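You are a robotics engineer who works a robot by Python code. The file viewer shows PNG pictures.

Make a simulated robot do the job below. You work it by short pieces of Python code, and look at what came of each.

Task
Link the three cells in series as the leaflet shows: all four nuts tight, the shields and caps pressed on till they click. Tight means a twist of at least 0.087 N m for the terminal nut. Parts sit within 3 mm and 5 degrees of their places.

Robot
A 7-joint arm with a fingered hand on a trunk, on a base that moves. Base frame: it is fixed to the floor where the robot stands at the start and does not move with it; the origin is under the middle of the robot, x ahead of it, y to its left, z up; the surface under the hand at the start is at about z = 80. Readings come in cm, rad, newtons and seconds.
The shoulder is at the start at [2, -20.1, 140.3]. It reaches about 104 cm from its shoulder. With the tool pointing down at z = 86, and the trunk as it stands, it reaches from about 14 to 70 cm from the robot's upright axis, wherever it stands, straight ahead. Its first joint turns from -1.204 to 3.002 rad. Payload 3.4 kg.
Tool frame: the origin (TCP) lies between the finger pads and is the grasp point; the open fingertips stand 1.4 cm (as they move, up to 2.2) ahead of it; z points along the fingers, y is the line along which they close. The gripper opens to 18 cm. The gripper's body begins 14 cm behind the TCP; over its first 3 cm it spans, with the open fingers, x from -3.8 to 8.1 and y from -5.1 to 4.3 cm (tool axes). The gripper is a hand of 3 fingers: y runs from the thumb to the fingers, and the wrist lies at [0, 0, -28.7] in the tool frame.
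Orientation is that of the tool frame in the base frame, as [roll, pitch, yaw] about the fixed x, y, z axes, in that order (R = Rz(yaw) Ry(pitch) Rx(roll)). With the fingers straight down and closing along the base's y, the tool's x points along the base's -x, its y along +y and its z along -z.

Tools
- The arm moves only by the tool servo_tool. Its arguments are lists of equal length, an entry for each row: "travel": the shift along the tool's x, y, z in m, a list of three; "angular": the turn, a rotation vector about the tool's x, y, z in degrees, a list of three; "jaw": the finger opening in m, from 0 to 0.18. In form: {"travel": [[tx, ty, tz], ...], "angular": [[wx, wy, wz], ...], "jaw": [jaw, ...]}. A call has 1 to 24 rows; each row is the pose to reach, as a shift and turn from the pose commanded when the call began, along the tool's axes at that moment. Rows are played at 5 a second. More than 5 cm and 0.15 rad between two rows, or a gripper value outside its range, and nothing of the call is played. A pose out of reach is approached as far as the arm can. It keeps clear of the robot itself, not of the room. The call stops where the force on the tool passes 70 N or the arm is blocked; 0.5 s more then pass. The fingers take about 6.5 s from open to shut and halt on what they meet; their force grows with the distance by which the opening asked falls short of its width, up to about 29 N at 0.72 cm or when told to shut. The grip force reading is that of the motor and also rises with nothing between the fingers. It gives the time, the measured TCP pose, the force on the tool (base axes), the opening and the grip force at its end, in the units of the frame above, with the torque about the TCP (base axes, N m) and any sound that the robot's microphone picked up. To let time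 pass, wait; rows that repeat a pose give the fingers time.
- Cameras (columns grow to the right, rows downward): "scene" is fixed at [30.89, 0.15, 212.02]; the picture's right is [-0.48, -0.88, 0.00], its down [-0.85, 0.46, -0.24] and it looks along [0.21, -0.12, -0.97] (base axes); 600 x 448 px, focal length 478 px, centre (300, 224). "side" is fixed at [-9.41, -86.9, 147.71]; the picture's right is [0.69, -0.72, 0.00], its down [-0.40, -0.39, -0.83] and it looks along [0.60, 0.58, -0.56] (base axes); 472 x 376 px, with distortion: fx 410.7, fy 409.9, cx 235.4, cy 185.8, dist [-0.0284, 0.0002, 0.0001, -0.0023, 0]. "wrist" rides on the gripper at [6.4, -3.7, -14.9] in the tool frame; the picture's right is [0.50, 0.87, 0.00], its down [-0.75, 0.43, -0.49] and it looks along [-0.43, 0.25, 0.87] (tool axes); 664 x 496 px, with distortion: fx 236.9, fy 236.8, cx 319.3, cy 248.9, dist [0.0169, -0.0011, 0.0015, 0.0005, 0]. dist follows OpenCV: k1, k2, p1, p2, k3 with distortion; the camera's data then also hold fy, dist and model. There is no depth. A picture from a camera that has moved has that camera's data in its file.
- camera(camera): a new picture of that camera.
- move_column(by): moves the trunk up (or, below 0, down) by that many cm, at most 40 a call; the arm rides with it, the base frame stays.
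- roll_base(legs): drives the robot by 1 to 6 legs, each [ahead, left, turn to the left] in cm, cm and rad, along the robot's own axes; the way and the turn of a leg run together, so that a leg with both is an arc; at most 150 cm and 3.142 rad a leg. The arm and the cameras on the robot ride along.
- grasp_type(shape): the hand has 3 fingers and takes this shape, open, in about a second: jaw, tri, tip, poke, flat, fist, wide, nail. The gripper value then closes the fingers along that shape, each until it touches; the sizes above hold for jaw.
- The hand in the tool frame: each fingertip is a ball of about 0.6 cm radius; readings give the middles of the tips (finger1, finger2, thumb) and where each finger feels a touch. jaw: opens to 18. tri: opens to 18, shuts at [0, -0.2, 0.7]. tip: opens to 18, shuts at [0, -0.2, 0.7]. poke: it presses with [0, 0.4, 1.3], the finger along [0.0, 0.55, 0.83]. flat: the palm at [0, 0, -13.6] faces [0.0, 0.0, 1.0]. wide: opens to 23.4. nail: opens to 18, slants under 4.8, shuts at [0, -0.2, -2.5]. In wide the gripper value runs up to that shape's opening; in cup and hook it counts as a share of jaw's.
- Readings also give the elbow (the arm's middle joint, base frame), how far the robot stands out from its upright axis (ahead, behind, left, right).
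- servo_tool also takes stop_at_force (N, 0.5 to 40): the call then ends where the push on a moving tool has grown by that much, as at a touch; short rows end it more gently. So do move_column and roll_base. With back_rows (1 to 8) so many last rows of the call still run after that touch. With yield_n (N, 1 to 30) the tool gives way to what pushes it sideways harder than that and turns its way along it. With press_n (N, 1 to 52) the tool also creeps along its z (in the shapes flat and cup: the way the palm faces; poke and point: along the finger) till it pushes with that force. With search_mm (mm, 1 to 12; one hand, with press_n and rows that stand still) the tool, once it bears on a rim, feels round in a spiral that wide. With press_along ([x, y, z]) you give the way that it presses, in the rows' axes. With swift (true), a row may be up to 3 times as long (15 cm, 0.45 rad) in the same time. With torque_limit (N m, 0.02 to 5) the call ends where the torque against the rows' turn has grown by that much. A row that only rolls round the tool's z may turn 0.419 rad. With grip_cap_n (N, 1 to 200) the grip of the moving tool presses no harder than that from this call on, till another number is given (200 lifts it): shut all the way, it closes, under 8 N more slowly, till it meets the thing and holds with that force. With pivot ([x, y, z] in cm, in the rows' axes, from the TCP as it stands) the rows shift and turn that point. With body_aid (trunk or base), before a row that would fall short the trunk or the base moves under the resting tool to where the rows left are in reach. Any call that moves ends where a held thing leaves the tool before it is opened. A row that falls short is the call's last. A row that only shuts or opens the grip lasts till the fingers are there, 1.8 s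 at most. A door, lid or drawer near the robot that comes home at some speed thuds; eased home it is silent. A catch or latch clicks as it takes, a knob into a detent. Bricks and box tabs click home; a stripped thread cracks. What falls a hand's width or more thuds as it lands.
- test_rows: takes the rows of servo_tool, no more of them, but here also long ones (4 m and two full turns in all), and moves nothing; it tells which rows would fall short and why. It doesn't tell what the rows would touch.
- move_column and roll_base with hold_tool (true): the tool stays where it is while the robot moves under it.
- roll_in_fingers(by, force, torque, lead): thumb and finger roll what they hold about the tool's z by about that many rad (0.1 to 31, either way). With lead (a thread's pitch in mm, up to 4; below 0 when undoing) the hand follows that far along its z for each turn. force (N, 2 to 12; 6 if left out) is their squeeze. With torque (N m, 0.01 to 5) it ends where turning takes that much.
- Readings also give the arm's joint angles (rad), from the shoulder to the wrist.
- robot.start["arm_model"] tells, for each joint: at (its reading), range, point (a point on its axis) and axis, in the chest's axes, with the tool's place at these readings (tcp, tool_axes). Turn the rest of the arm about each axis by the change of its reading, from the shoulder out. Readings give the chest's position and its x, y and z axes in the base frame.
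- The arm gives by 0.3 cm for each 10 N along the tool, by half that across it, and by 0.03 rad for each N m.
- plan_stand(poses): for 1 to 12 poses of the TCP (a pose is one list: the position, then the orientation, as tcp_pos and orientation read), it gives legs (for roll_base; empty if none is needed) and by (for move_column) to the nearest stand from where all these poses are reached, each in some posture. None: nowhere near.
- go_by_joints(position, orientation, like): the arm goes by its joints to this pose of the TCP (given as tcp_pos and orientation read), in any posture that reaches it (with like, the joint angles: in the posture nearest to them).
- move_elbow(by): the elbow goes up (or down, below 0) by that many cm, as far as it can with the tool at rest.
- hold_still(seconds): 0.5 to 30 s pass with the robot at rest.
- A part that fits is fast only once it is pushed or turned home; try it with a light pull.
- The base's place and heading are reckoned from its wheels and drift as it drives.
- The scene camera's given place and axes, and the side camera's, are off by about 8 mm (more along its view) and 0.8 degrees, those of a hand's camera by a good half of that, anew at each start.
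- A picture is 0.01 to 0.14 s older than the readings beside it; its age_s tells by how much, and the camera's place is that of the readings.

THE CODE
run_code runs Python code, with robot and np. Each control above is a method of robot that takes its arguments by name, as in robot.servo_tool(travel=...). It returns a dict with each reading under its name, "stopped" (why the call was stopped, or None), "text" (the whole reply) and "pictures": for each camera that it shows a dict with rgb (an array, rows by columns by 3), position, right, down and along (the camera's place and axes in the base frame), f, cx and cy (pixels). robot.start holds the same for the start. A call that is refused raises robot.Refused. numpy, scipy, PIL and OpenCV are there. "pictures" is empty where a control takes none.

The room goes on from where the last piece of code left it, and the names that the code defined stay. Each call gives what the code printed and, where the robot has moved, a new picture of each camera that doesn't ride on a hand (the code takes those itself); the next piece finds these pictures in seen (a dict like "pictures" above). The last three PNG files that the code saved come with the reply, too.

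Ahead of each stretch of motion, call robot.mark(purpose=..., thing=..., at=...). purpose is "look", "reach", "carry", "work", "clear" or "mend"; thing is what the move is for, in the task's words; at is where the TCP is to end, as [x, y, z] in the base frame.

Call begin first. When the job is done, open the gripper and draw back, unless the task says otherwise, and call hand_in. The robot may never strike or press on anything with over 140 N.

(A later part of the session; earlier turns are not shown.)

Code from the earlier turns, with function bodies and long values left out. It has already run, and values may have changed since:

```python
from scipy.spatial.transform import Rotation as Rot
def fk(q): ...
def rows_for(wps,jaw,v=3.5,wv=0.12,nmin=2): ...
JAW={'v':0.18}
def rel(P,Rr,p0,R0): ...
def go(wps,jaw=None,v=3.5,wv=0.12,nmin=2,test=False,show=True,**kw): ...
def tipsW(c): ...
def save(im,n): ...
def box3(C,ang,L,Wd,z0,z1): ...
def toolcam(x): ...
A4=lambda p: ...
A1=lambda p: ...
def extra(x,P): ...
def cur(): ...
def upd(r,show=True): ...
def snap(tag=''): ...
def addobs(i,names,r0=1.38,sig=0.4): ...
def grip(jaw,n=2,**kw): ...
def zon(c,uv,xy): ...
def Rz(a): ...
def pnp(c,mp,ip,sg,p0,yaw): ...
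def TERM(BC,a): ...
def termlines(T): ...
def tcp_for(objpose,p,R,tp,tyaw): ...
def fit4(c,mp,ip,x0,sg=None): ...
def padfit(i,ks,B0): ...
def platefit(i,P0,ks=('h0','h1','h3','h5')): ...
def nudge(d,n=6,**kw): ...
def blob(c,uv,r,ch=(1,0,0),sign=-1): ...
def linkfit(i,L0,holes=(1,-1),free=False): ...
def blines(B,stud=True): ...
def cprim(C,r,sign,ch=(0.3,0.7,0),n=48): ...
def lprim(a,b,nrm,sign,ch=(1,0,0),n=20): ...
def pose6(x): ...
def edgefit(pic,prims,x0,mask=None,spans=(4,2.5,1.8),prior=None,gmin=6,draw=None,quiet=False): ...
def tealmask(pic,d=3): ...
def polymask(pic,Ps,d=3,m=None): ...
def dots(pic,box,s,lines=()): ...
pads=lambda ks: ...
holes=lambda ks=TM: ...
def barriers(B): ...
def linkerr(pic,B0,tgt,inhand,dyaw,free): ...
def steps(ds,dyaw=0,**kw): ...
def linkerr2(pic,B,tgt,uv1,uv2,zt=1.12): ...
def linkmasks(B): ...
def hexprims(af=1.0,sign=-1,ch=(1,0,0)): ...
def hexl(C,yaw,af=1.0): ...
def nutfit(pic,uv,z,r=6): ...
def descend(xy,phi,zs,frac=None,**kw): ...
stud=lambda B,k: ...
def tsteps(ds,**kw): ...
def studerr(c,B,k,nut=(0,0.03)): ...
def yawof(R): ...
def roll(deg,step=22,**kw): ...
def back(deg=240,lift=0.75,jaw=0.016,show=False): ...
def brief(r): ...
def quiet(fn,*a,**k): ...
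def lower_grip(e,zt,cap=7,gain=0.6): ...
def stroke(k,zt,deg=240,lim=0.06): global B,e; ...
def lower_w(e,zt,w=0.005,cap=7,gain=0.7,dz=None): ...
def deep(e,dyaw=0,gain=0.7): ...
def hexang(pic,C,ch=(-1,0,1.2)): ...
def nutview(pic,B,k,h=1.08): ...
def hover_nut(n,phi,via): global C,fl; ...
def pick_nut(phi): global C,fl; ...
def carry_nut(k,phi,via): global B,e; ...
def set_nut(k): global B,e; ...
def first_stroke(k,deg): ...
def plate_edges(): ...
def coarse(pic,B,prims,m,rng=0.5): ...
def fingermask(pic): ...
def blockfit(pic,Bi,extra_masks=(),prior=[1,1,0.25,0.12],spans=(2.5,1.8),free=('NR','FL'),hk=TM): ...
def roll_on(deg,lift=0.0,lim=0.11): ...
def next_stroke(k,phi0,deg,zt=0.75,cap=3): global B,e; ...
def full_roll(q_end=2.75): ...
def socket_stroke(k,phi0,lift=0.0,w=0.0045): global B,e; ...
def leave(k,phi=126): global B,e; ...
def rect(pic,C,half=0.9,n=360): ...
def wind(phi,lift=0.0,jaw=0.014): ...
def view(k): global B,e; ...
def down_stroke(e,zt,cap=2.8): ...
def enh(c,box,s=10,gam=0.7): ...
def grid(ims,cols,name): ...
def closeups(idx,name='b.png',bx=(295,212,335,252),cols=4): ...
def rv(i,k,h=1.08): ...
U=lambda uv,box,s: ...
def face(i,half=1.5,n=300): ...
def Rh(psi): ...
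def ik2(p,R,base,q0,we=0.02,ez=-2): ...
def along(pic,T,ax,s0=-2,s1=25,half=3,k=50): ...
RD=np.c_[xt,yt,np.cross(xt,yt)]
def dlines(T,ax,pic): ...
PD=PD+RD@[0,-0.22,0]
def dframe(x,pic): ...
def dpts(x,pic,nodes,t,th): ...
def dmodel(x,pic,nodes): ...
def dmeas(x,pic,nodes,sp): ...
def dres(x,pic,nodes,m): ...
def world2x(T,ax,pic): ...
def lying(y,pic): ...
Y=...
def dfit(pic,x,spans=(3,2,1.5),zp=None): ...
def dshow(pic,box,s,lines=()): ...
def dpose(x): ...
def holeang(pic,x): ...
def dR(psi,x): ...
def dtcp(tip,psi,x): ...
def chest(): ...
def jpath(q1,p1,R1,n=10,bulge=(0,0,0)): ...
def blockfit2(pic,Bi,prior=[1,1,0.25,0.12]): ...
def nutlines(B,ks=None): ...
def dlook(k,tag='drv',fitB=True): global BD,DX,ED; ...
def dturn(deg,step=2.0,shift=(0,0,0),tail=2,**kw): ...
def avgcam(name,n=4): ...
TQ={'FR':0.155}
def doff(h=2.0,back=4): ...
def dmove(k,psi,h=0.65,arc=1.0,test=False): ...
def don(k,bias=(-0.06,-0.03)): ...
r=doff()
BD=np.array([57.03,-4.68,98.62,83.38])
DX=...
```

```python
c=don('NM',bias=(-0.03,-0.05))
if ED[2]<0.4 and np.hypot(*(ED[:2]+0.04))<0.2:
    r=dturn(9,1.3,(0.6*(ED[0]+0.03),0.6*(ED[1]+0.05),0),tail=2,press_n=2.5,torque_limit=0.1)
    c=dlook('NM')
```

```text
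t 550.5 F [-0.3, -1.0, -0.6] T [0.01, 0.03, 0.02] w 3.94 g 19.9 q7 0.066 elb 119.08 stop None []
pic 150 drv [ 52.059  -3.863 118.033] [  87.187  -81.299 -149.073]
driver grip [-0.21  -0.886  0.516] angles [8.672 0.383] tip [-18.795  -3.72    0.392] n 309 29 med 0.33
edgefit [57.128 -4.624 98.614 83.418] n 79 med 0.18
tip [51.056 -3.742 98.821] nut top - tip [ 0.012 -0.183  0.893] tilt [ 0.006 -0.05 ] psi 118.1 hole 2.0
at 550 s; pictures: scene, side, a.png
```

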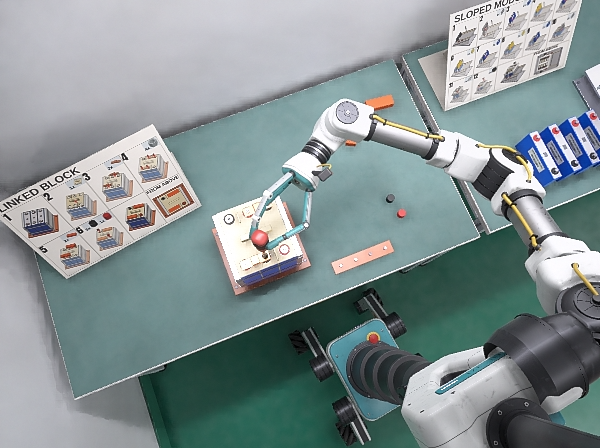

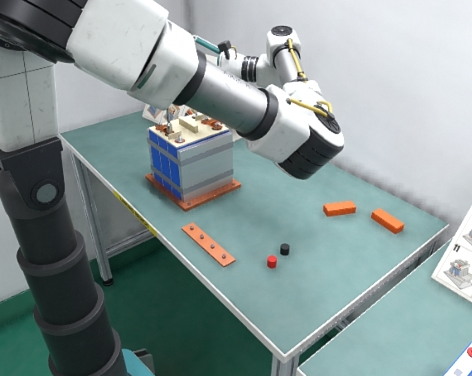

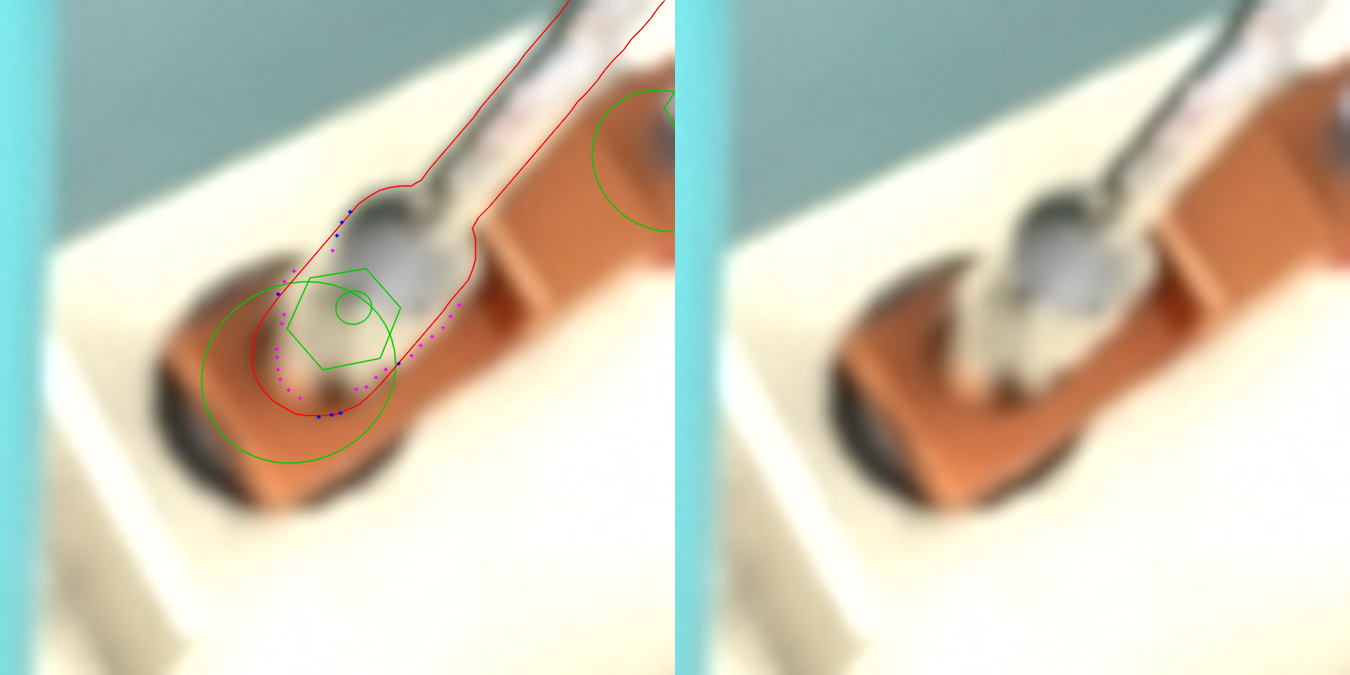

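```python
r=dturn(59,2.6,(0,-0.05,0.05),tail=1,torque_limit=0.14)
c=dlook('NM')
```

```text
t 557.3 F [0.5, -0.4, -0.4] T [-0.05, 0.0, 0.12] w 3.91 g 19.9 q7 0.162 elb 130.45 stop stopped in row 21: the torque grew by the amount asked; the commanded pose is now the measured one []
[[1.58, 0.96, 0.61], [-1.61, 0.8, 0.57], [-0.04, -2.79, 0.6]] [1.22, 0.778, -1.77, 2.346, 2.354, 0.457, 0.162] []
pic 151 drv [ 51.531  -4.778 118.056] [ 86.01  -81.327 162.543]
driver grip [-0.176 -0.876  0.472] angles [8.177 0.171] tip [-18.785  -3.549   0.416] n 303 25 med 0.23
edgefit [57.085 -4.716 98.509 83.429] n 190 med 0.2
tip [51.147 -3.916 98.882] nut top - tip [-0.121 -0.102  0.727] tilt [-0.6   -0.228] psi 68.6 hole 4.0
at 557 s; pictures: scene, side, a.png
```

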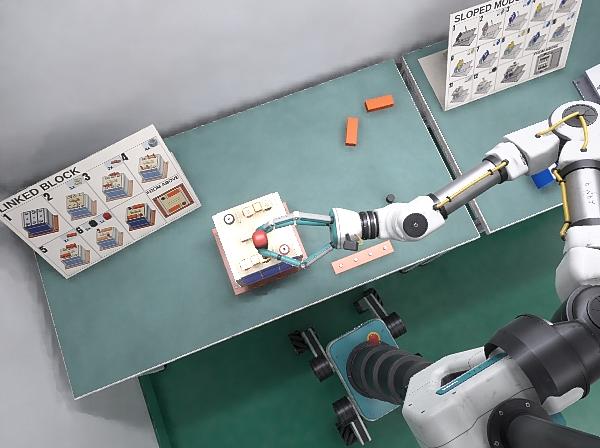

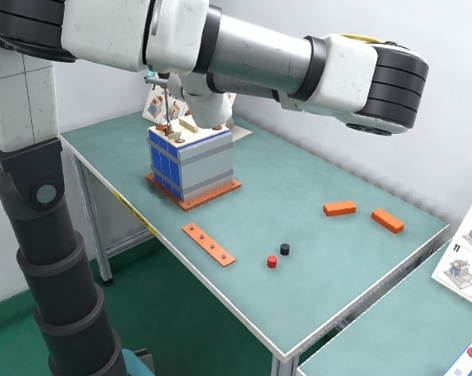

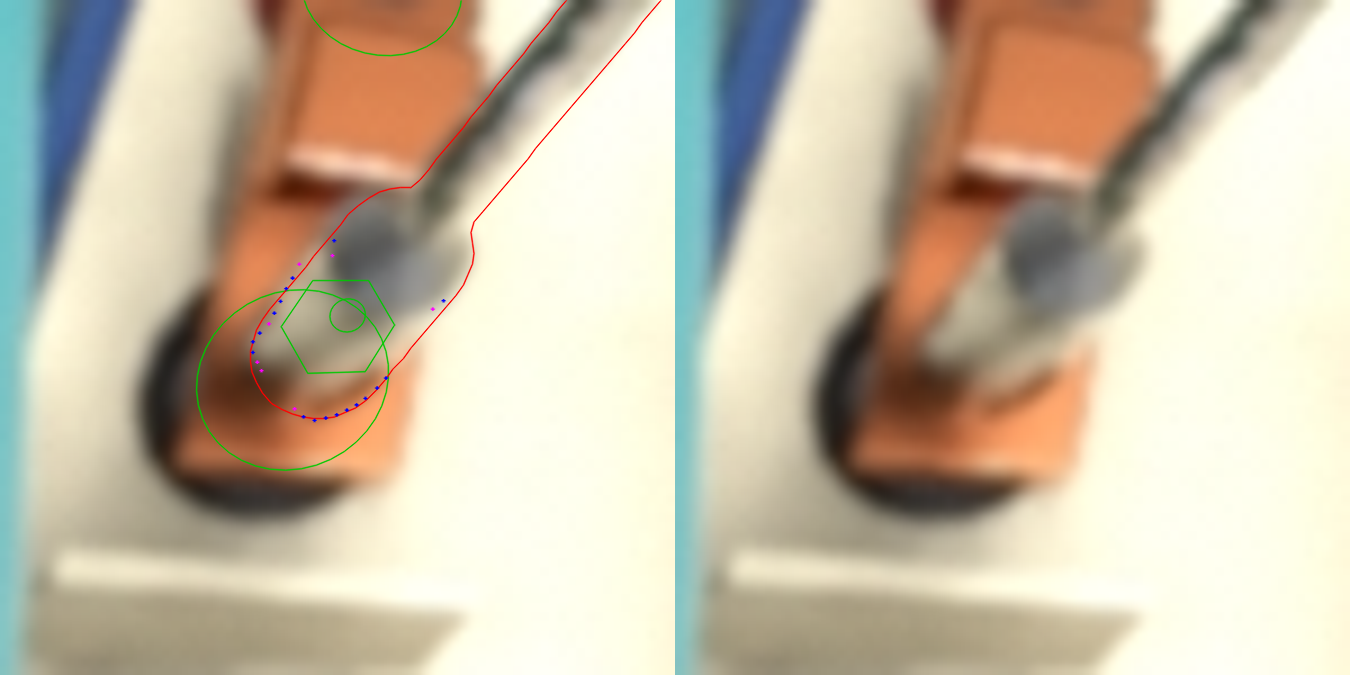

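```python
r=dturn(6,1.5,(0.05,0,0),tail=1,torque_limit=0.12)
r=upd(robot.hold_still(seconds=0.5),False);brief(r)
c=dlook('NM')
```

```text
t 559.3 F [0.5, -0.1, 0.6] T [-0.07, -0.04, 0.17] w 3.91 g 19.7 q7 0.047 elb 130.25 stop None []
[[1.58, 0.96, 0.61], [-1.61, 0.8, 0.57], [-0.04, -2.79, 0.6]] [1.222, 0.744, -1.798, 2.391, 2.456, 0.641, 0.047] []
t 559.8 F [0.7, 0.3, 0.8] T [-0.04, 0.02, 0.16] w 3.91 g 20.5 q7 0.047 elb 130.25 stop None []
pic 152 drv [ 51.497  -4.753 118.118] [ 85.842 -81.373 156.334]
driver grip [-0.143 -0.876  0.417] angles [ 8.241 -0.412] tip [-18.749  -3.571   0.551] n 292 25 med 0.3
edgefit [57.066 -4.62  98.62  83.357] n 210 med 0.2
tip [51.239 -3.709 98.979] nut top - tip [-0.232 -0.206  0.741] tilt [-0.803 -0.743] psi 62.2 hole 3.5
at 560 s; pictures: scene, side, a.png
```

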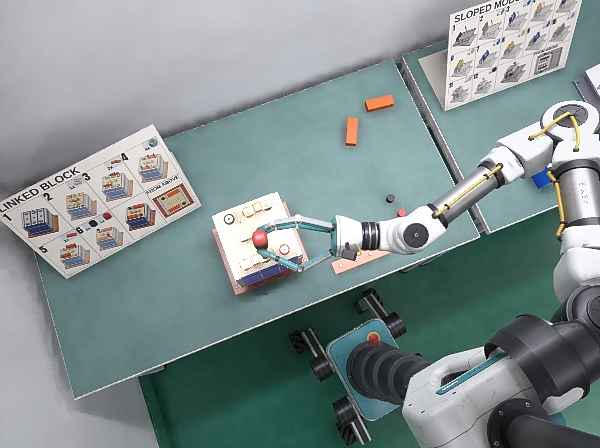

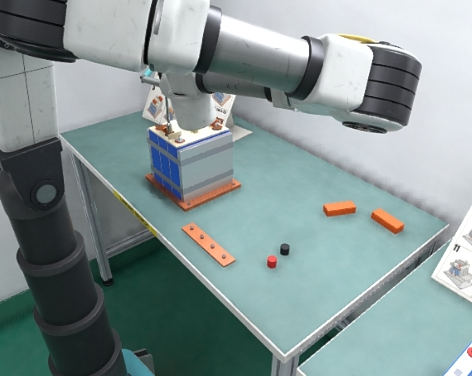

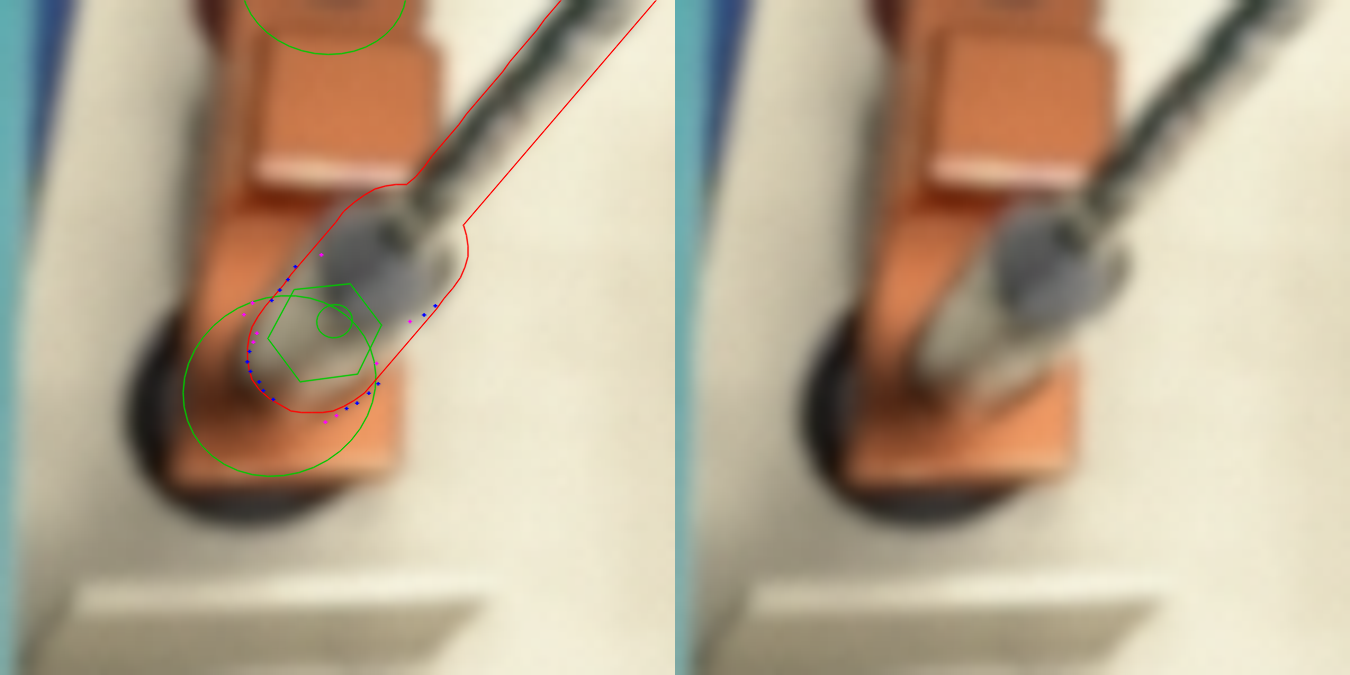

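```python
TQ['NM']=0.165
robot.mark(purpose='clear',thing='terminal nut',at=(cur()[0]+[0,0,2]).tolist())
r=doff();BD=np.array([57.13,-4.66,98.62,83.38])
if not r['stopped']:
    DX=dfit(snap('drvoff'),DX)
    if 'every row' in dmove('NL',104,test=True)['text']:
        dmove('NL',104);c=dlook('NL');save(dots(c,(130,260,330,496),5,blines(BD)[:6]+nutlines(BD)),'b.png')
```

```text
t 561.7 F [0.3, 0.8, -1.2] T [0.05, -0.02, 0.0] w 3.9 g 20.1 q7 0.093 elb 132.14 stop None []
pic 153 drvoff [ 51.667  -4.844 119.998] [ 86.624 -80.959 159.286]
driver grip [-0.175 -0.881  0.455] angles [8.846 0.345] tip [-18.751  -3.772   0.343] n 286 23 med 0.27
10 every row is in reach
fingertips at the last pose, as now bent (base frame): [[52.9, 1.7, 121.3], [53.3, 1.8, 118.2], [49.6, 0.8, 119.3]]
t 564.2 F [0.1, 0.2, -1.6] T [0.03, 0.0, 0.02] w 3.9 g 20.0 q7 0.188 elb 118.91 stop None []
[0.843, 0.494, -1.035, 1.803, 2.302, -0.785, 0.188]
pic 154 drv [ 52.34    0.69  119.577] [  86.54   -81.417 -162.108]
driver grip [-0.226 -0.877  0.524] angles [8.868 0.683] tip [-18.8    -3.775   0.303] n 299 24 med 0.26
edgefit [57.043 -4.89  98.524 83.391] n 88 med 0.11
tip [ 51.317   0.963 100.353] nut top - tip [ 0.242 -0.184 -0.729] tilt [0.251 0.229] psi 104.5 hole 2.5
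at 564 s; pictures: scene, side, a.png, b.png
```

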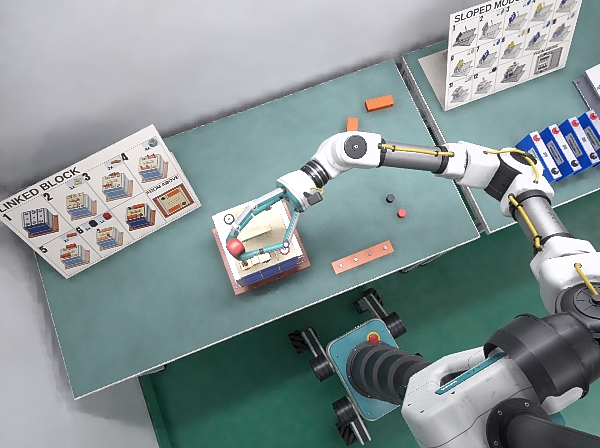

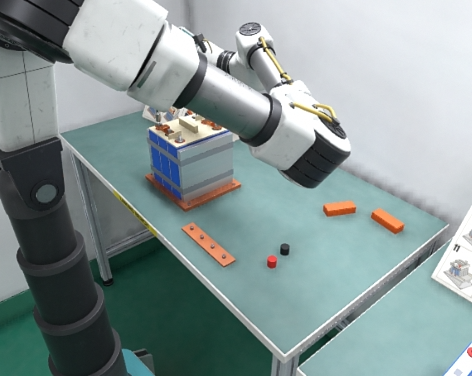

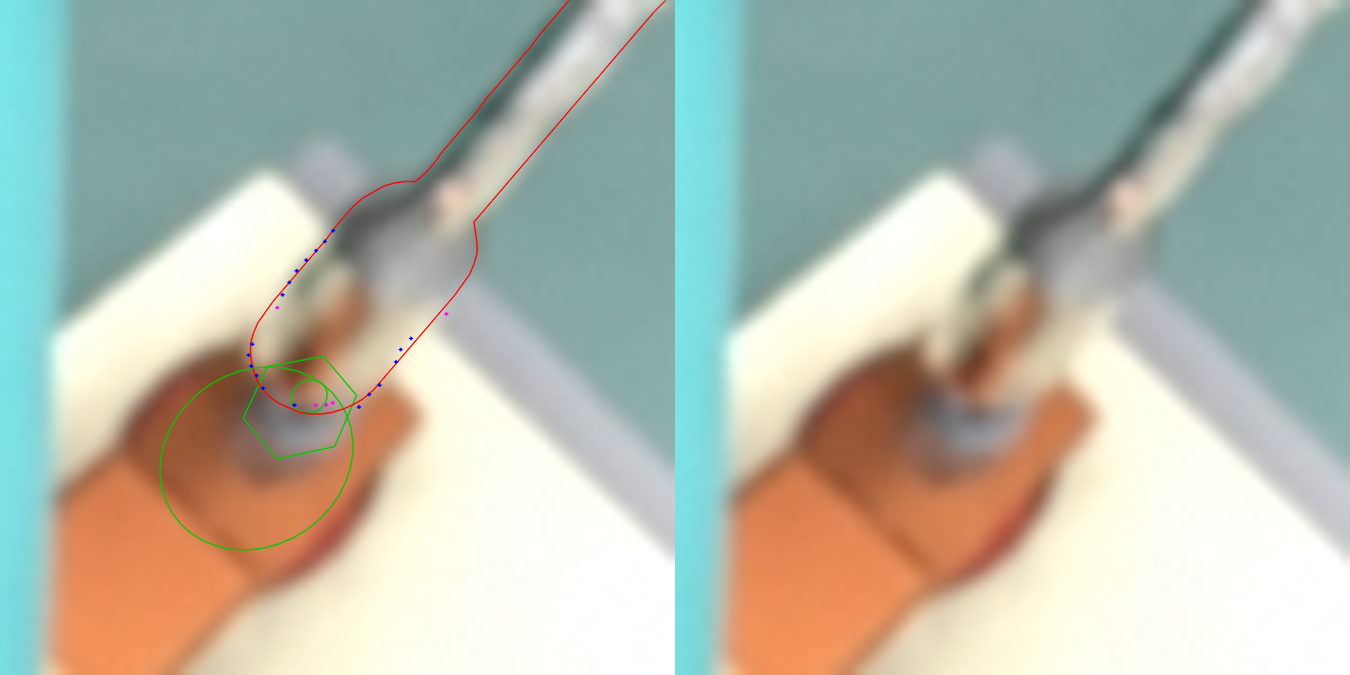

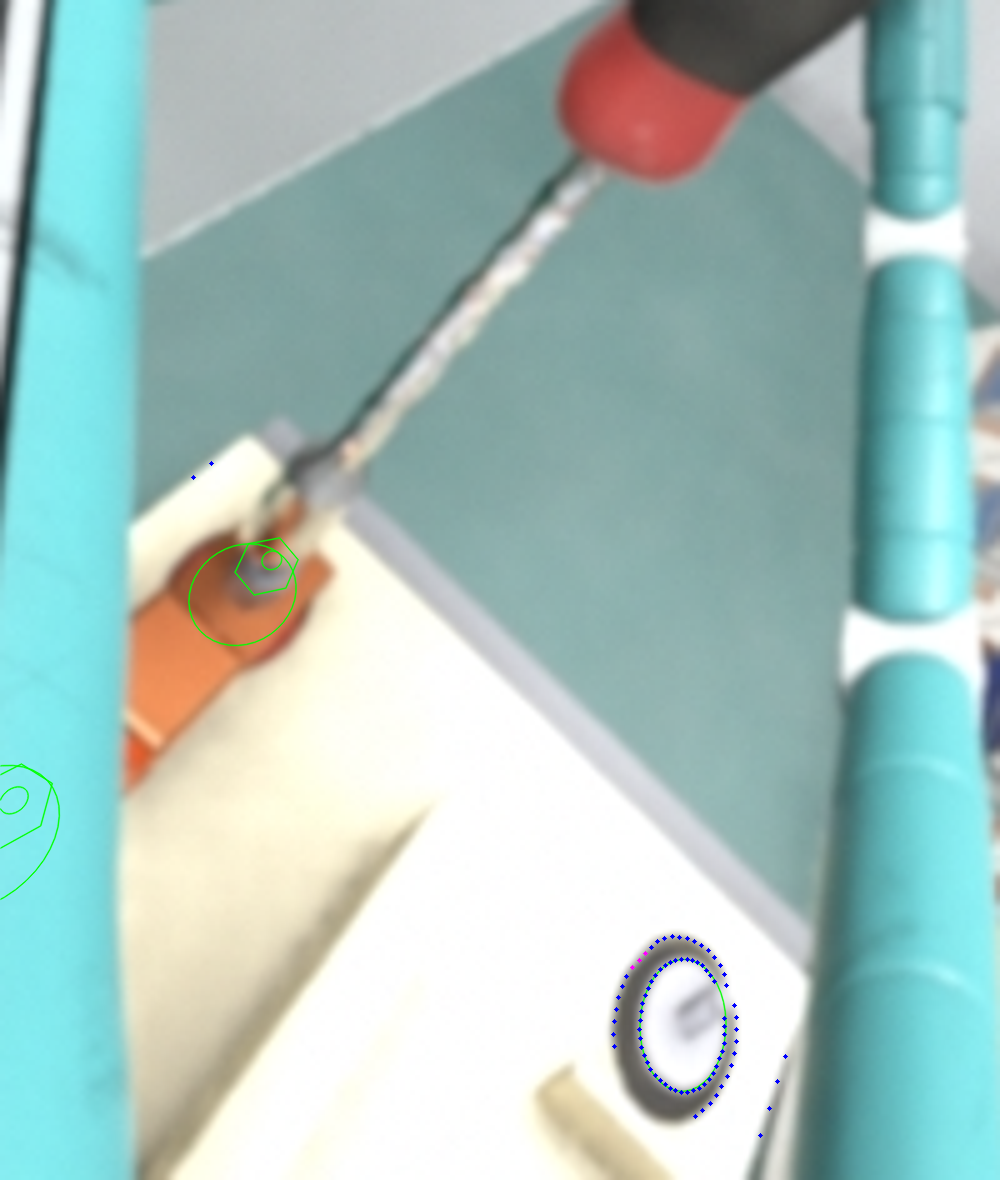

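```python
c=don('NL',bias=(-0.04,-0.04))
if ED[2]<0.4 and np.hypot(*(ED[:2]+0.04))<0.2:
    r=dturn(9,1.3,(0.6*(ED[0]+0.03),0.6*(ED[1]+0.05),0),tail=2,press_n=2.5,torque_limit=0.1)
    c=dlook('NL')
```

```text
t 566.6 F [-0.5, 0.6, 1.3] T [0.01, -0.02, 0.02] w 3.9 g 20.3 q7 0.173 elb 118.78 stop stopped in row 10: the force on the tool changed by as much as was asked; the commanded pose now lies on the row's line, as far along as the tool got []
pic 155 drv [ 52.699   0.676 118.817] [  86.084  -81.386 -161.724]
driver grip [-0.211 -0.876  0.535] angles [8.731 0.345] tip [-18.793  -3.73    0.423] n 302 28 med 0.26
edgefit [57.13  -4.719 98.543 83.384] n 110 med 0.2
tip [51.692  1.103 99.609] nut top - tip [-0.045 -0.152  0.033] tilt [ 0.194 -0.203] psi 104.4 hole 3.0000000000000004
t 568.6 F [0.5, 1.0, 0.5] T [0.0, 0.0, -0.03] w 3.9 g 20.2 q7 0.253 elb 118.54 stop None []
[[1.58, 0.93, 0.62], [-1.61, 0.8, 0.57], [-0.04, -2.79, 0.6]] [0.798, 0.571, -1.089, 1.943, 2.196, -0.546, 0.253] ['mean force: [-0.21, 0.37, 0.27]']
pic 156 drv [ 52.719   0.494 118.324] [  86.14   -81.302 -170.836]
driver grip [-0.21  -0.877  0.53 ] angles [8.965 0.434] tip [-18.78   -3.806   0.389] n 305 30 med 0.29
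edgefit [57.238 -4.692 98.513 83.401] n 98 med 0.22
tip [51.745  1.035 99.114] nut top - tip [ 0.008 -0.059  0.498] tilt [ 0.301 -0.127] psi 95.3 hole 2.5
at 569 s; pictures: scene, side, a.png
```

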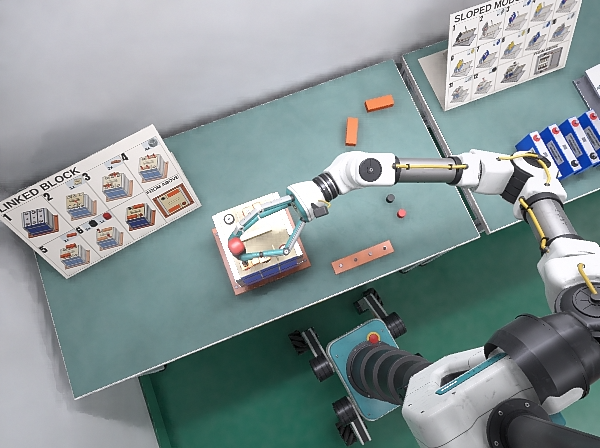

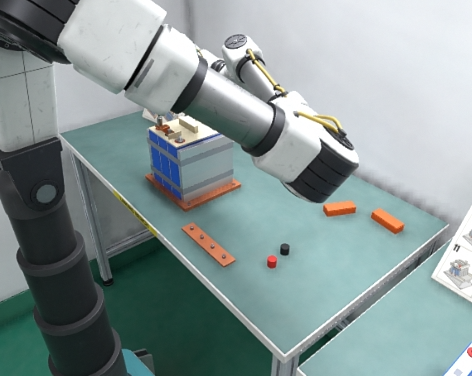

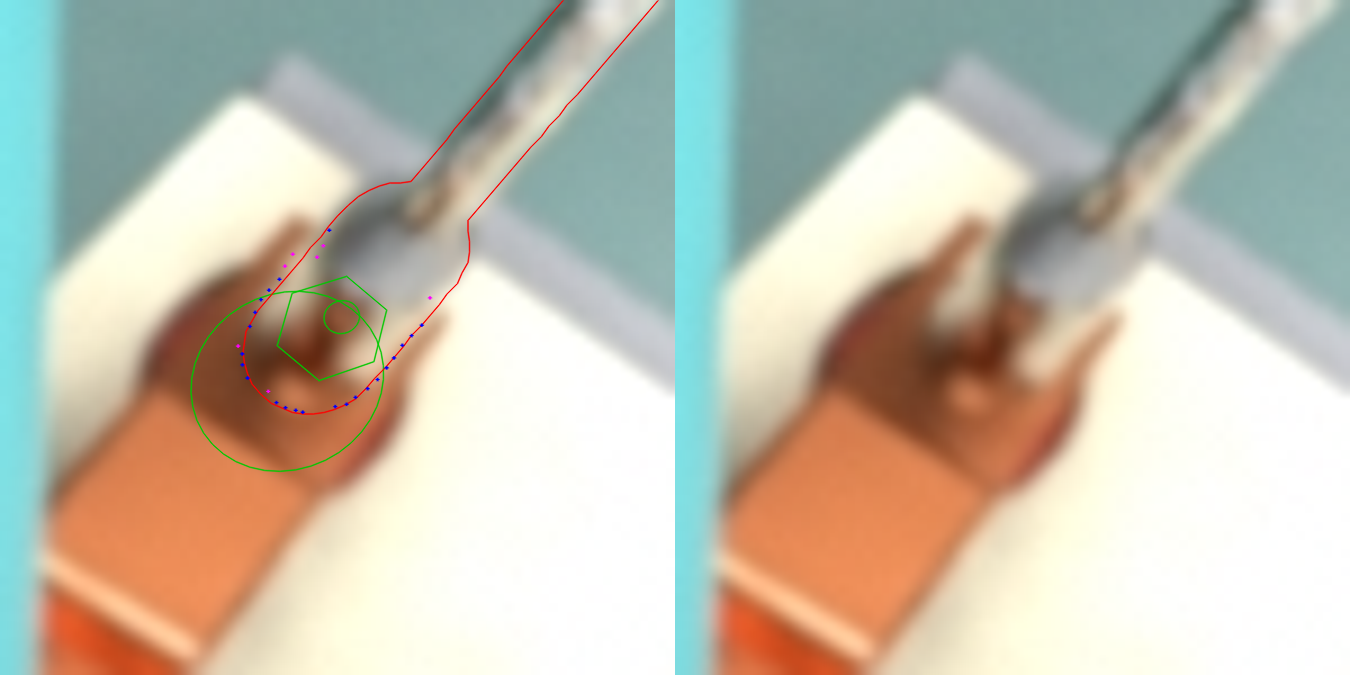

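```python
r=dturn(57,2.5,(-0.03,0,-0.2),tail=1,torque_limit=0.16)
r=upd(robot.hold_still(seconds=0.5),False);brief(r)
c=dlook('NL')
```

```text
t 576.5 F [-0.3, 0.0, -1.4] T [-0.03, 0.06, 0.17] w 3.9 g 19.7 q7 -0.213 elb 124.31 stop None []
[[1.58, 0.93, 0.62], [-1.61, 0.8, 0.57], [-0.04, -2.79, 0.6]] [1.119, 0.337, -1.791, 2.367, 2.585, 1.4, -0.213] []
t 577.0 F [-1.0, 0.1, -0.4] T [-0.05, 0.08, 0.15] w 3.9 g 19.9 q7 -0.211 elb 124.15 stop None []
pic 157 drv [ 51.899   0.142 118.168] [ 87.586 -81.409 130.709]
driver grip [-0.206 -0.887  0.496] angles [8.947 0.31 ] tip [-18.777  -3.811   0.396] n 294 28 med 0.3
edgefit [56.999 -4.532 98.738 83.359] n 200 med 0.19
tip [51.746  1.24  98.96 ] nut top - tip [-0.228 -0.1    0.877] tilt [ 0.183 -0.319] psi 38.3 hole 5.5
at 577 s; pictures: scene, side, a.png
```

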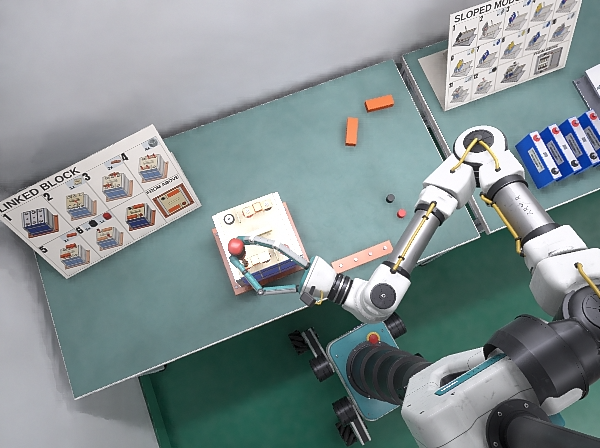

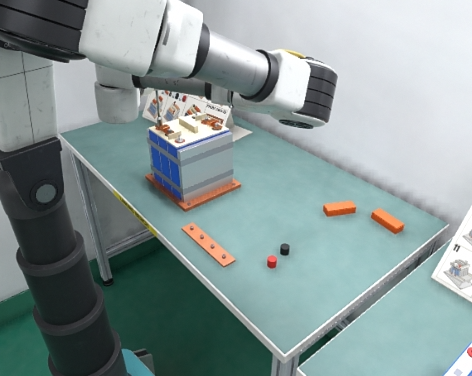

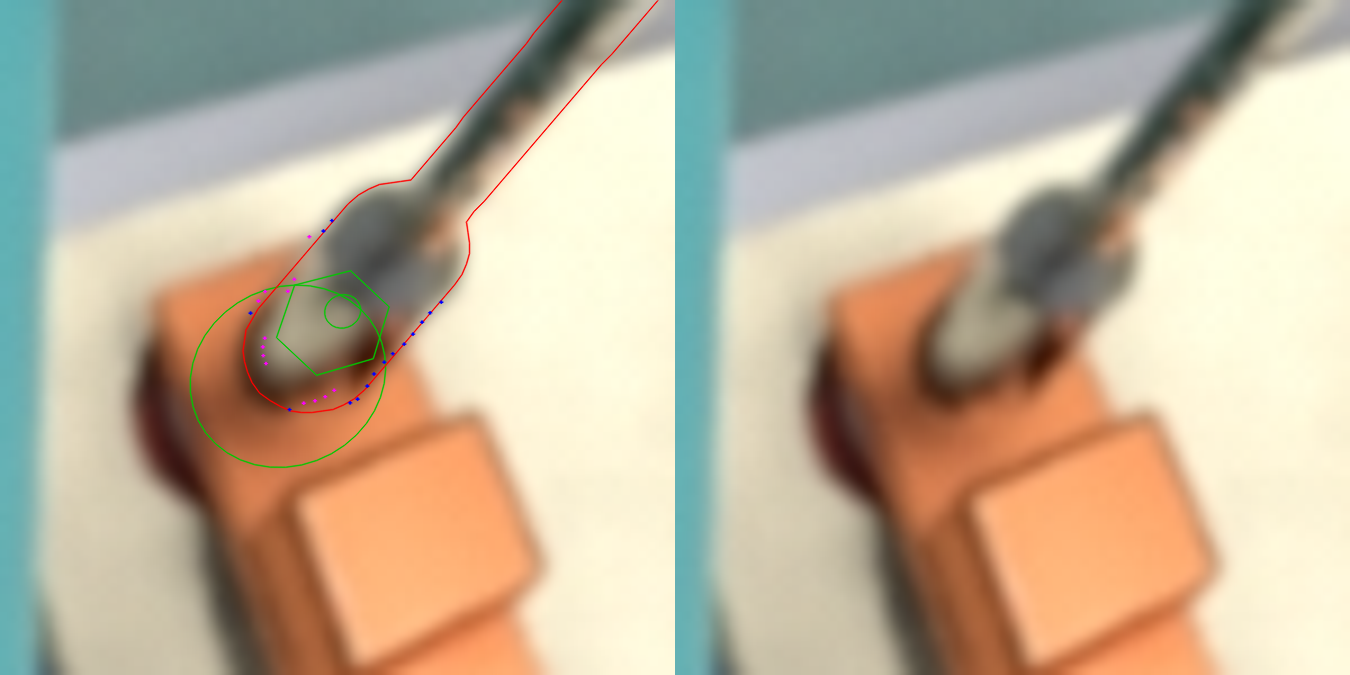

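```python
TQ['NL']=0.16
robot.mark(purpose='clear',thing='terminal nut',at=(cur()[0]+[0,0,2.3]).tolist())
r=doff(2.3);DX=dfit(snap('drvoff'),DX)
xs=DX.copy();xs[4]=np.tan(np.radians(-1.0));tp,a=dpose(xs);u=np.cross([0,0,1],a);u/=np.linalg.norm(u)
RP=RD@np.c_[a,u,np.cross(a,u)].T;PP_=np.array([Y[2,0],Y[2,1],80.82])-RP@tp;print(PP_,PD)
q1,er,el=ik2(PP_+[0,0,16.5],RP,chest()[0],np.array([1.2,1.0,-1.35,1.95,1.3,-1.55,-2.1]),we=0);print(q1,er,el)
wps=jpath(q1,PP_+[0,0,16.5],RP,10,(0,0,3))
go(wps,test=True)
```

```text
t 579.1 F [0.0, 0.0, -1.9] T [0.01, 0.0, -0.01] w 3.93 g 20.6 q7 -0.199 elb 126.7 stop None []
pic 158 drvoff [ 51.879   0.021 120.449] [ 86.989 -81.002 135.087]
driver grip [-0.217 -0.886  0.527] angles [8.894 0.505] tip [-18.79   -3.793   0.363] n 294 31 med 0.27
[ 61.665 -51.734  82.154] [ 61.93  -51.085  82.211]
[ 1.13   1.015 -1.385  1.879  1.288 -1.475 -2.183] 0.00016099975779470025 [ 31.462 -71.357 132.274]
0.1 tcp [ 52.5   2.5 124.8] tip [ 58.1   1.8 106.4] wrist [ 34.8 -19.8 120.9] elb [ 43.9 -53.6 127.1]
0.2 tcp [ 52.3   3.7 127.3] tip [ 63.7   1.7 112. ] wrist [ 39.  -21.  121.5] elb [ 43.  -55.9 127.4]
0.3 tcp [ 51.8   3.9 127.5] tip [ 67.9   1.1 117.4] wrist [ 43.1 -23.  122.2] elb [ 42.  -58.1 127.8]
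0.4 tcp [ 51.6   2.6 125.1] tip [ 70.4   0.3 121.7] wrist [ 47.1 -25.6 122.9] elb [ 40.9 -60.2 128.2]
0.5 tcp [ 52.3  -0.4 120.5] tip [ 71.3  -0.6 123.8] wrist [ 50.8 -28.8 123.6] elb [ 39.6 -62.3 128.7]
0.6 tcp [ 54.1  -5.7 114.4] tip [ 71.1  -2.2 122.8] wrist [ 54.  -32.6 124.3] elb [ 38.3 -64.3 129.2]
0.7 tcp [ 56.7 -13.7 108.1] tip [ 70.5  -5.4 118.6] wrist [ 56.8 -36.8 125.1] elb [ 36.8 -66.2 129.8]
0.8 tcp [ 59.5 -24.5 102.6] tip [ 69.9 -11.3 111.9] wrist [ 59.  -41.4 125.8] elb [ 35.2 -67.9 130.5]
0.9 tcp [ 61.4 -37.5  99.2] tip [ 69.1 -20.6 104.3] wrist [ 60.7 -46.2 126.6] elb [ 33.6 -69.6 131.3]
1.0 tcp [ 61.7 -51.7  98.7] tip [ 67.3 -33.4  97.8] wrist [ 61.8 -51.1 127.3] elb [ 31.8 -71.2 132.1]
36 would fall short: row 20, 21, 22, 23, 24 (row 20: joint 5 at its end (1 is at the shoulder); short by 1.1 cm and 2.025 rad; another posture of the arm reaches the last pose; with body_aid the robot looks for a place from which the rows are in reach)
fingertips at the last pose, as now bent (base frame): [[60.7, -53.0, 97.8], [61.1, -49.9, 97.7], [64.6, -51.8, 97.7]]
at 579 s; pictures: scene, side
```

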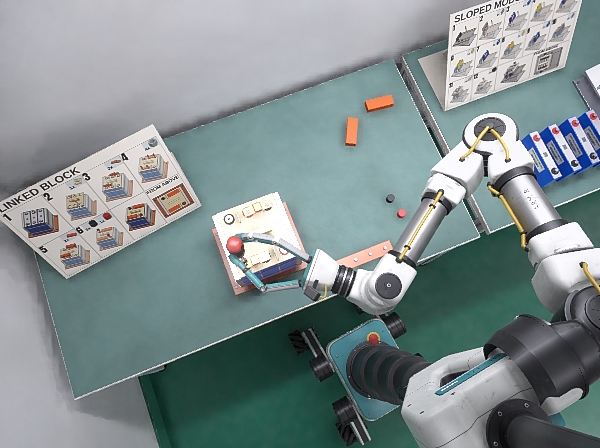

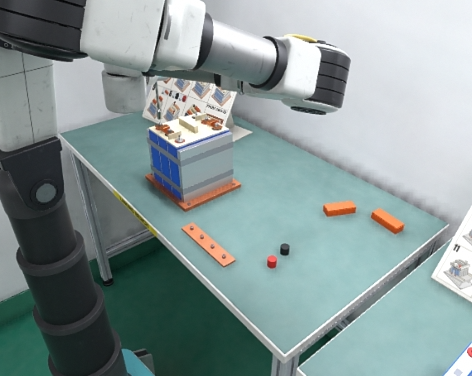

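```python
def jpath2(q0,p0,R0,q1,p1,R1,n=10,bulge=(0,0,0)):
    ch,Rc=chest();out=[];F=lambda q:(ch+Rc@fk(q)[0],Rc@fk(q)[1])
    a0,b0=F(q0);a1,b1=F(q1);e0=Rot.from_matrix(R0@b0.T).as_rotvec();e1=Rot.from_matrix(R1@b1.T).as_rotvec()
    for u in np.linspace(0,1,n+1)[1:]:
        q=q0+(q1-q0)*u;a,b=F(q);R=Rot.from_matrix(Rot.from_rotvec(e0*(1-u)+e1*u).as_matrix()@b).as_matrix();p=a+(p0-a0)*(1-u)+(p1-a1)*u+np.array(bulge)*4*u*(1-u)
        out.append((p,R));print(round(u,1),'tcp',p.round(1),'tip',(p+R@dpose(DX)[0]).round(1),'wrist',(p-28.7*R[:,2]).round(1))
    return out
p0,R0=cur();t0=p0+R0@dpose(DX)[0];t1=np.array([58,-12,106.]);ps0=42
w1=[dtcp(t0+(t1-t0)*[u,u,1-(1-u)**2],ps0+(100-ps0)*u,DX) for u in (0.15,0.35,0.55,0.8,1)]
qm,er,el=ik2(*w1[-1],chest()[0],np.array([0.95,0.6,-1.0,1.7,2.3,-1.0,0.2]),we=0);print(qm,er,el)
wps=w1+jpath2(qm,*w1[-1],q1,PP_+[0,0,16.5],RP,10,(0,0,4))
r=go(wps,test=True,wv=0.125)
```

```text
[ 0.865  0.705 -0.847  1.751  2.48  -0.986  0.169] 0.00026151394045797316 [ 35.289 -63.499 123.094]
0.1 tcp [ 58.4 -13.9 122.1] tip [ 63.4 -15.3 103.6] wrist [ 64.  -41.7 126.4]
0.2 tcp [ 58.1 -16.1 118.8] tip [ 68.4 -18.6 102.8] wrist [ 64.  -42.7 127.6]
0.3 tcp [ 58.  -18.9 115.5] tip [ 72.7 -21.4 103.2] wrist [ 64.  -43.8 128.5]
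0.4 tcp [ 58.3 -22.5 112.2] tip [ 75.8 -23.5 104.3] wrist [ 63.9 -44.9 129.2]
0.5 tcp [ 58.6 -26.6 109.1] tip [ 77.5 -24.9 105.4] wrist [ 63.8 -46.  129.6]
0.6 tcp [ 59.2 -31.2 106.3] tip [ 77.7 -25.9 106. ] wrist [ 63.6 -47.1 129.8]
0.7 tcp [ 59.8 -36.1 103.9] tip [ 76.5 -26.7 105.5] wrist [ 63.3 -48.2 129.7]
0.8 tcp [ 60.4 -41.2 101.7] tip [ 74.2 -28.  103.9] wrist [ 62.9 -49.2 129.2]
0.9 tcp [ 61.1 -46.5 100. ] tip [ 71.1 -30.1 101.3] wrist [ 62.4 -50.2 128.4]
1.0 tcp [ 61.7 -51.7  98.7] tip [ 67.3 -33.4  97.8] wrist [ 61.8 -51.1 127.3]
35 would fall short: row 22, 23, 24 (row 22: joint 5 at its end (1 is at the shoulder); short by 1.4 cm and 1.85 rad; another posture of the arm reaches the last pose; with body_aid the robot looks for a place from which the rows are in reach)
fingertips at the last pose, as now bent (base frame): [[60.7, -53.0, 97.8], [61.1, -49.9, 97.7], [64.6, -51.8, 97.7]]
at 579 s; pictures: scene, side
```

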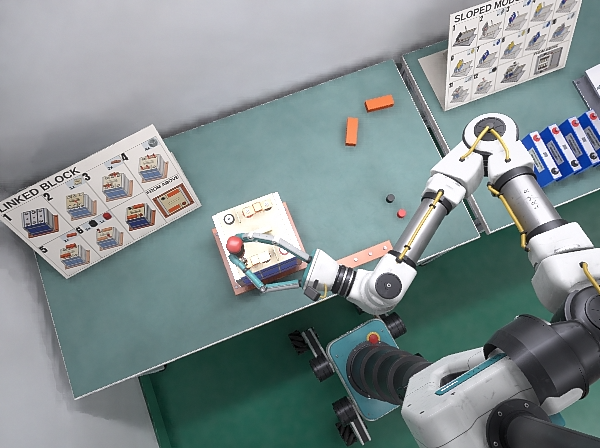

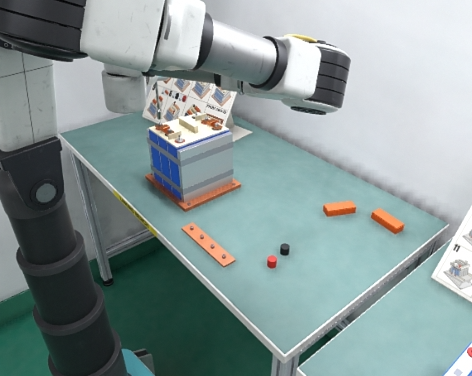

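```python
def gotest(wps,**kw):
    P,Rr=rows_for(wps,JAW['v'],**kw);p0,R0=cur();idx=np.unique(np.linspace(0,len(P)-1,min(24,len(P))).astype(int));t,a=rel(P[idx],Rr[idx],p0,R0);a=np.array(a)
    for i in range(1,len(a)):
        n=np.linalg.norm(a[i])
        if n>1:
            b=a[i]*(1-360/n)
            if np.linalg.norm(b-a[i-1])<np.linalg.norm(a[i]-a[i-1]): a[i]=b
    r=robot.test_rows(travel=t,angular=a.tolist(),jaw=[JAW['v']]*len(t));print(len(P),r['text'].split('\n')[0]);return 'every row' in r['text']
if gotest(wps,wv=0.125):
    robot.mark(purpose='carry',thing='nut driver',at=PP_.tolist())
    r=go(wps,wv=0.125,show=False);brief(r);print(r['joint angles'],r['elbow'])
    c=snap('drvback');DX=dfit(c,DX,(6,4,2.5,1.5));save(dshow(c,(100,140,400,440),4),'a.png')
```

```text
35 every row is in reach
t 587.4 F [-0.1, -0.1, 0.0] T [-0.09, 0.03, 0.0] w 3.96 g 19.6 q7 -2.185 elb 128.23 stop None []
[0.953, 0.976, -1.154, 1.897, 1.206, -1.588, -2.185] [31.11, -70.82, 128.23]
pic 159 drvback [ 61.727 -51.64   98.33 ] [179.899  -1.065 -95.672]
driver grip [-0.232 -0.899  0.534] angles [ 8.965 -1.557] tip [-18.795  -3.827   1.038] n 311 33 med 0.28
at 587 s; pictures: scene, side, a.png
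```

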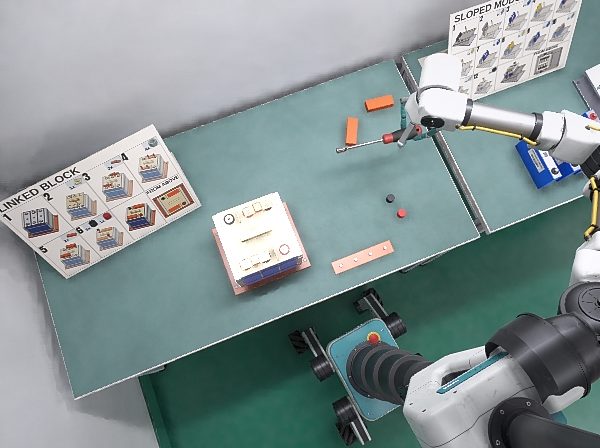

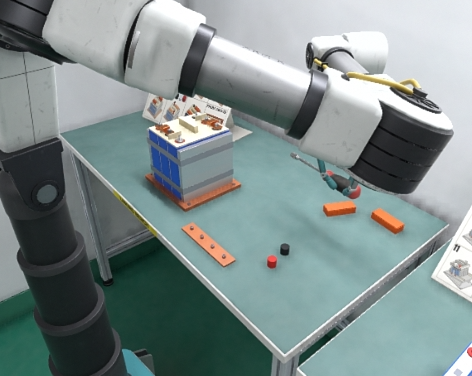

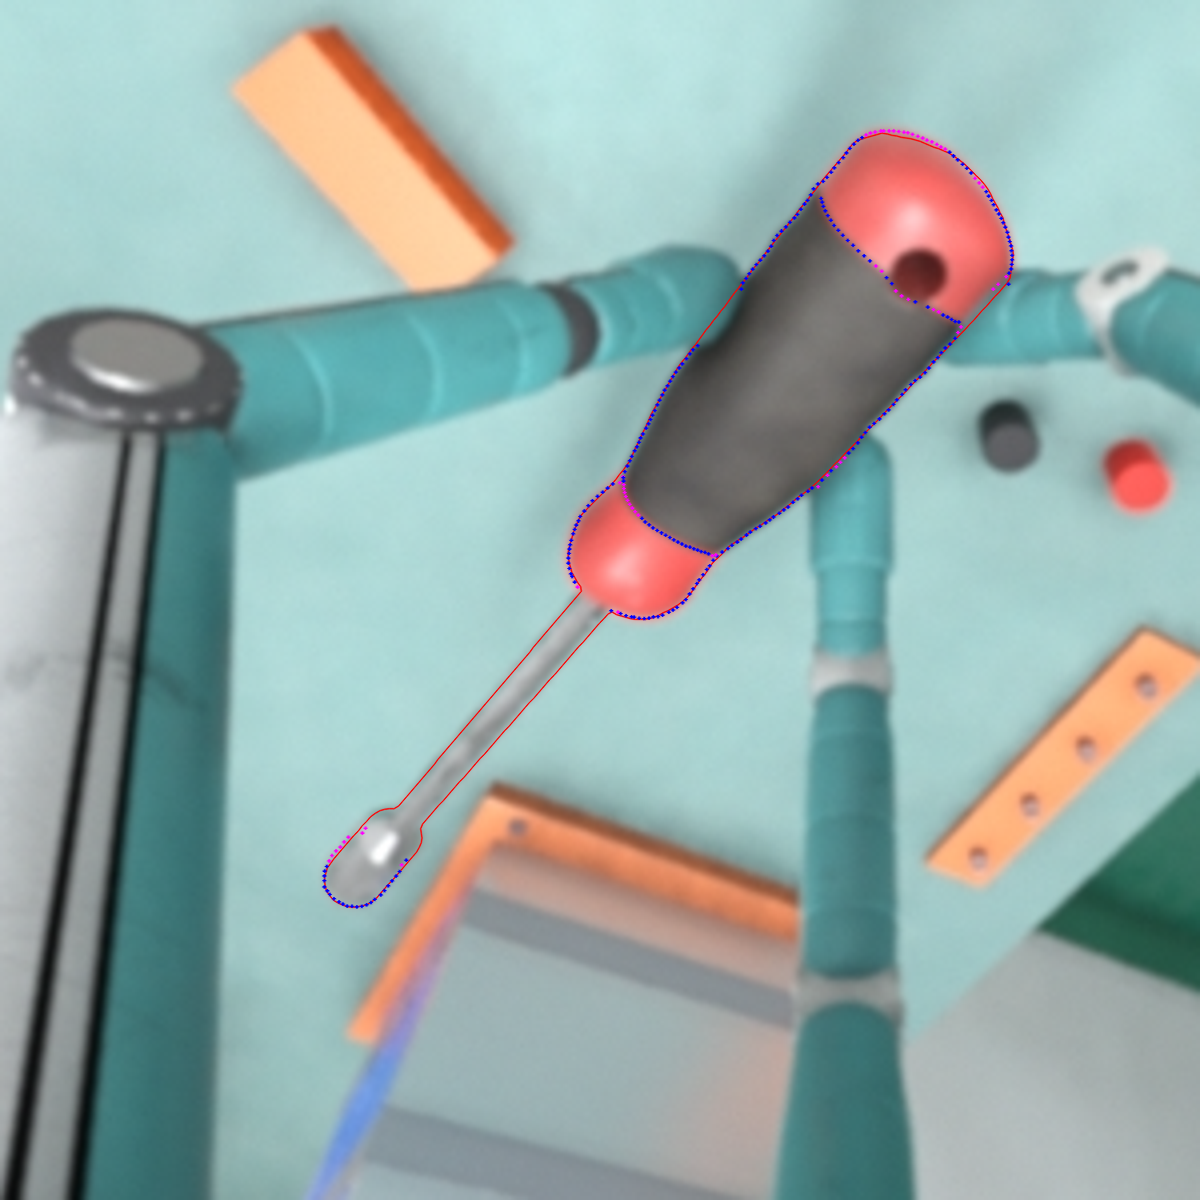

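```python
r=upd(robot.move_column(by=-13.5),False);brief(r);print(r['tcp_pos'])
c=snap('drvlow');DX=dfit(c,DX)
if not r['stopped']:
    p,R=cur();d=PP_-p
    r=quiet(steps,[(d[0],d[1],z-p[2]) for z in (84.2,83.6,83.1,82.75,82.5,82.3,82.15,82.0,81.85,81.7)],stop_at_force=3.5);brief(r);print(r['tcp_pos'])
    c=snap('drvdown');DX=dfit(c,DX);print(dframe(DX,c)[:2]);save(dshow(c,(100,140,400,440),4),'a.png')
```

```text
t 589.6 F [0.3, -0.7, -1.5] T [-0.09, 0.08, 0.01] w 3.96 g 19.6 q7 -2.206 elb 112.9 stop None []
[61.81, -51.57, 84.91]
pic 160 drvlow [ 61.833 -51.579  84.904] [179.82   -1.167 -95.398]
driver grip [-0.213 -0.906  0.492] angles [ 9.013 -1.674] tip [-18.773  -3.85    1.034] n 309 35 med 0.3
t 592.2 F [0.6, 0.7, -1.2] T [-0.06, 0.02, -0.01] w 3.96 g 20.0 q7 -2.222 elb 111.88 stop stopped in row 10: the force on the tool changed by as much as was asked; the commanded pose now lies on the row's line, as far along as the tool got []
[61.69, -51.66, 82.05]
pic 161 drvdown [ 61.652 -51.722  82.128] [179.778  -1.061 -95.373]
driver grip [-0.162 -0.915  0.411] angles [ 8.89  -1.172] tip [-18.733  -3.82    0.791] n 304 32 med 0.3
(array([ 67.204, -33.447,  80.976]), array([-0.246, -0.968,  0.039]))
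at 592 s; pictures: scene, side, a.png
```

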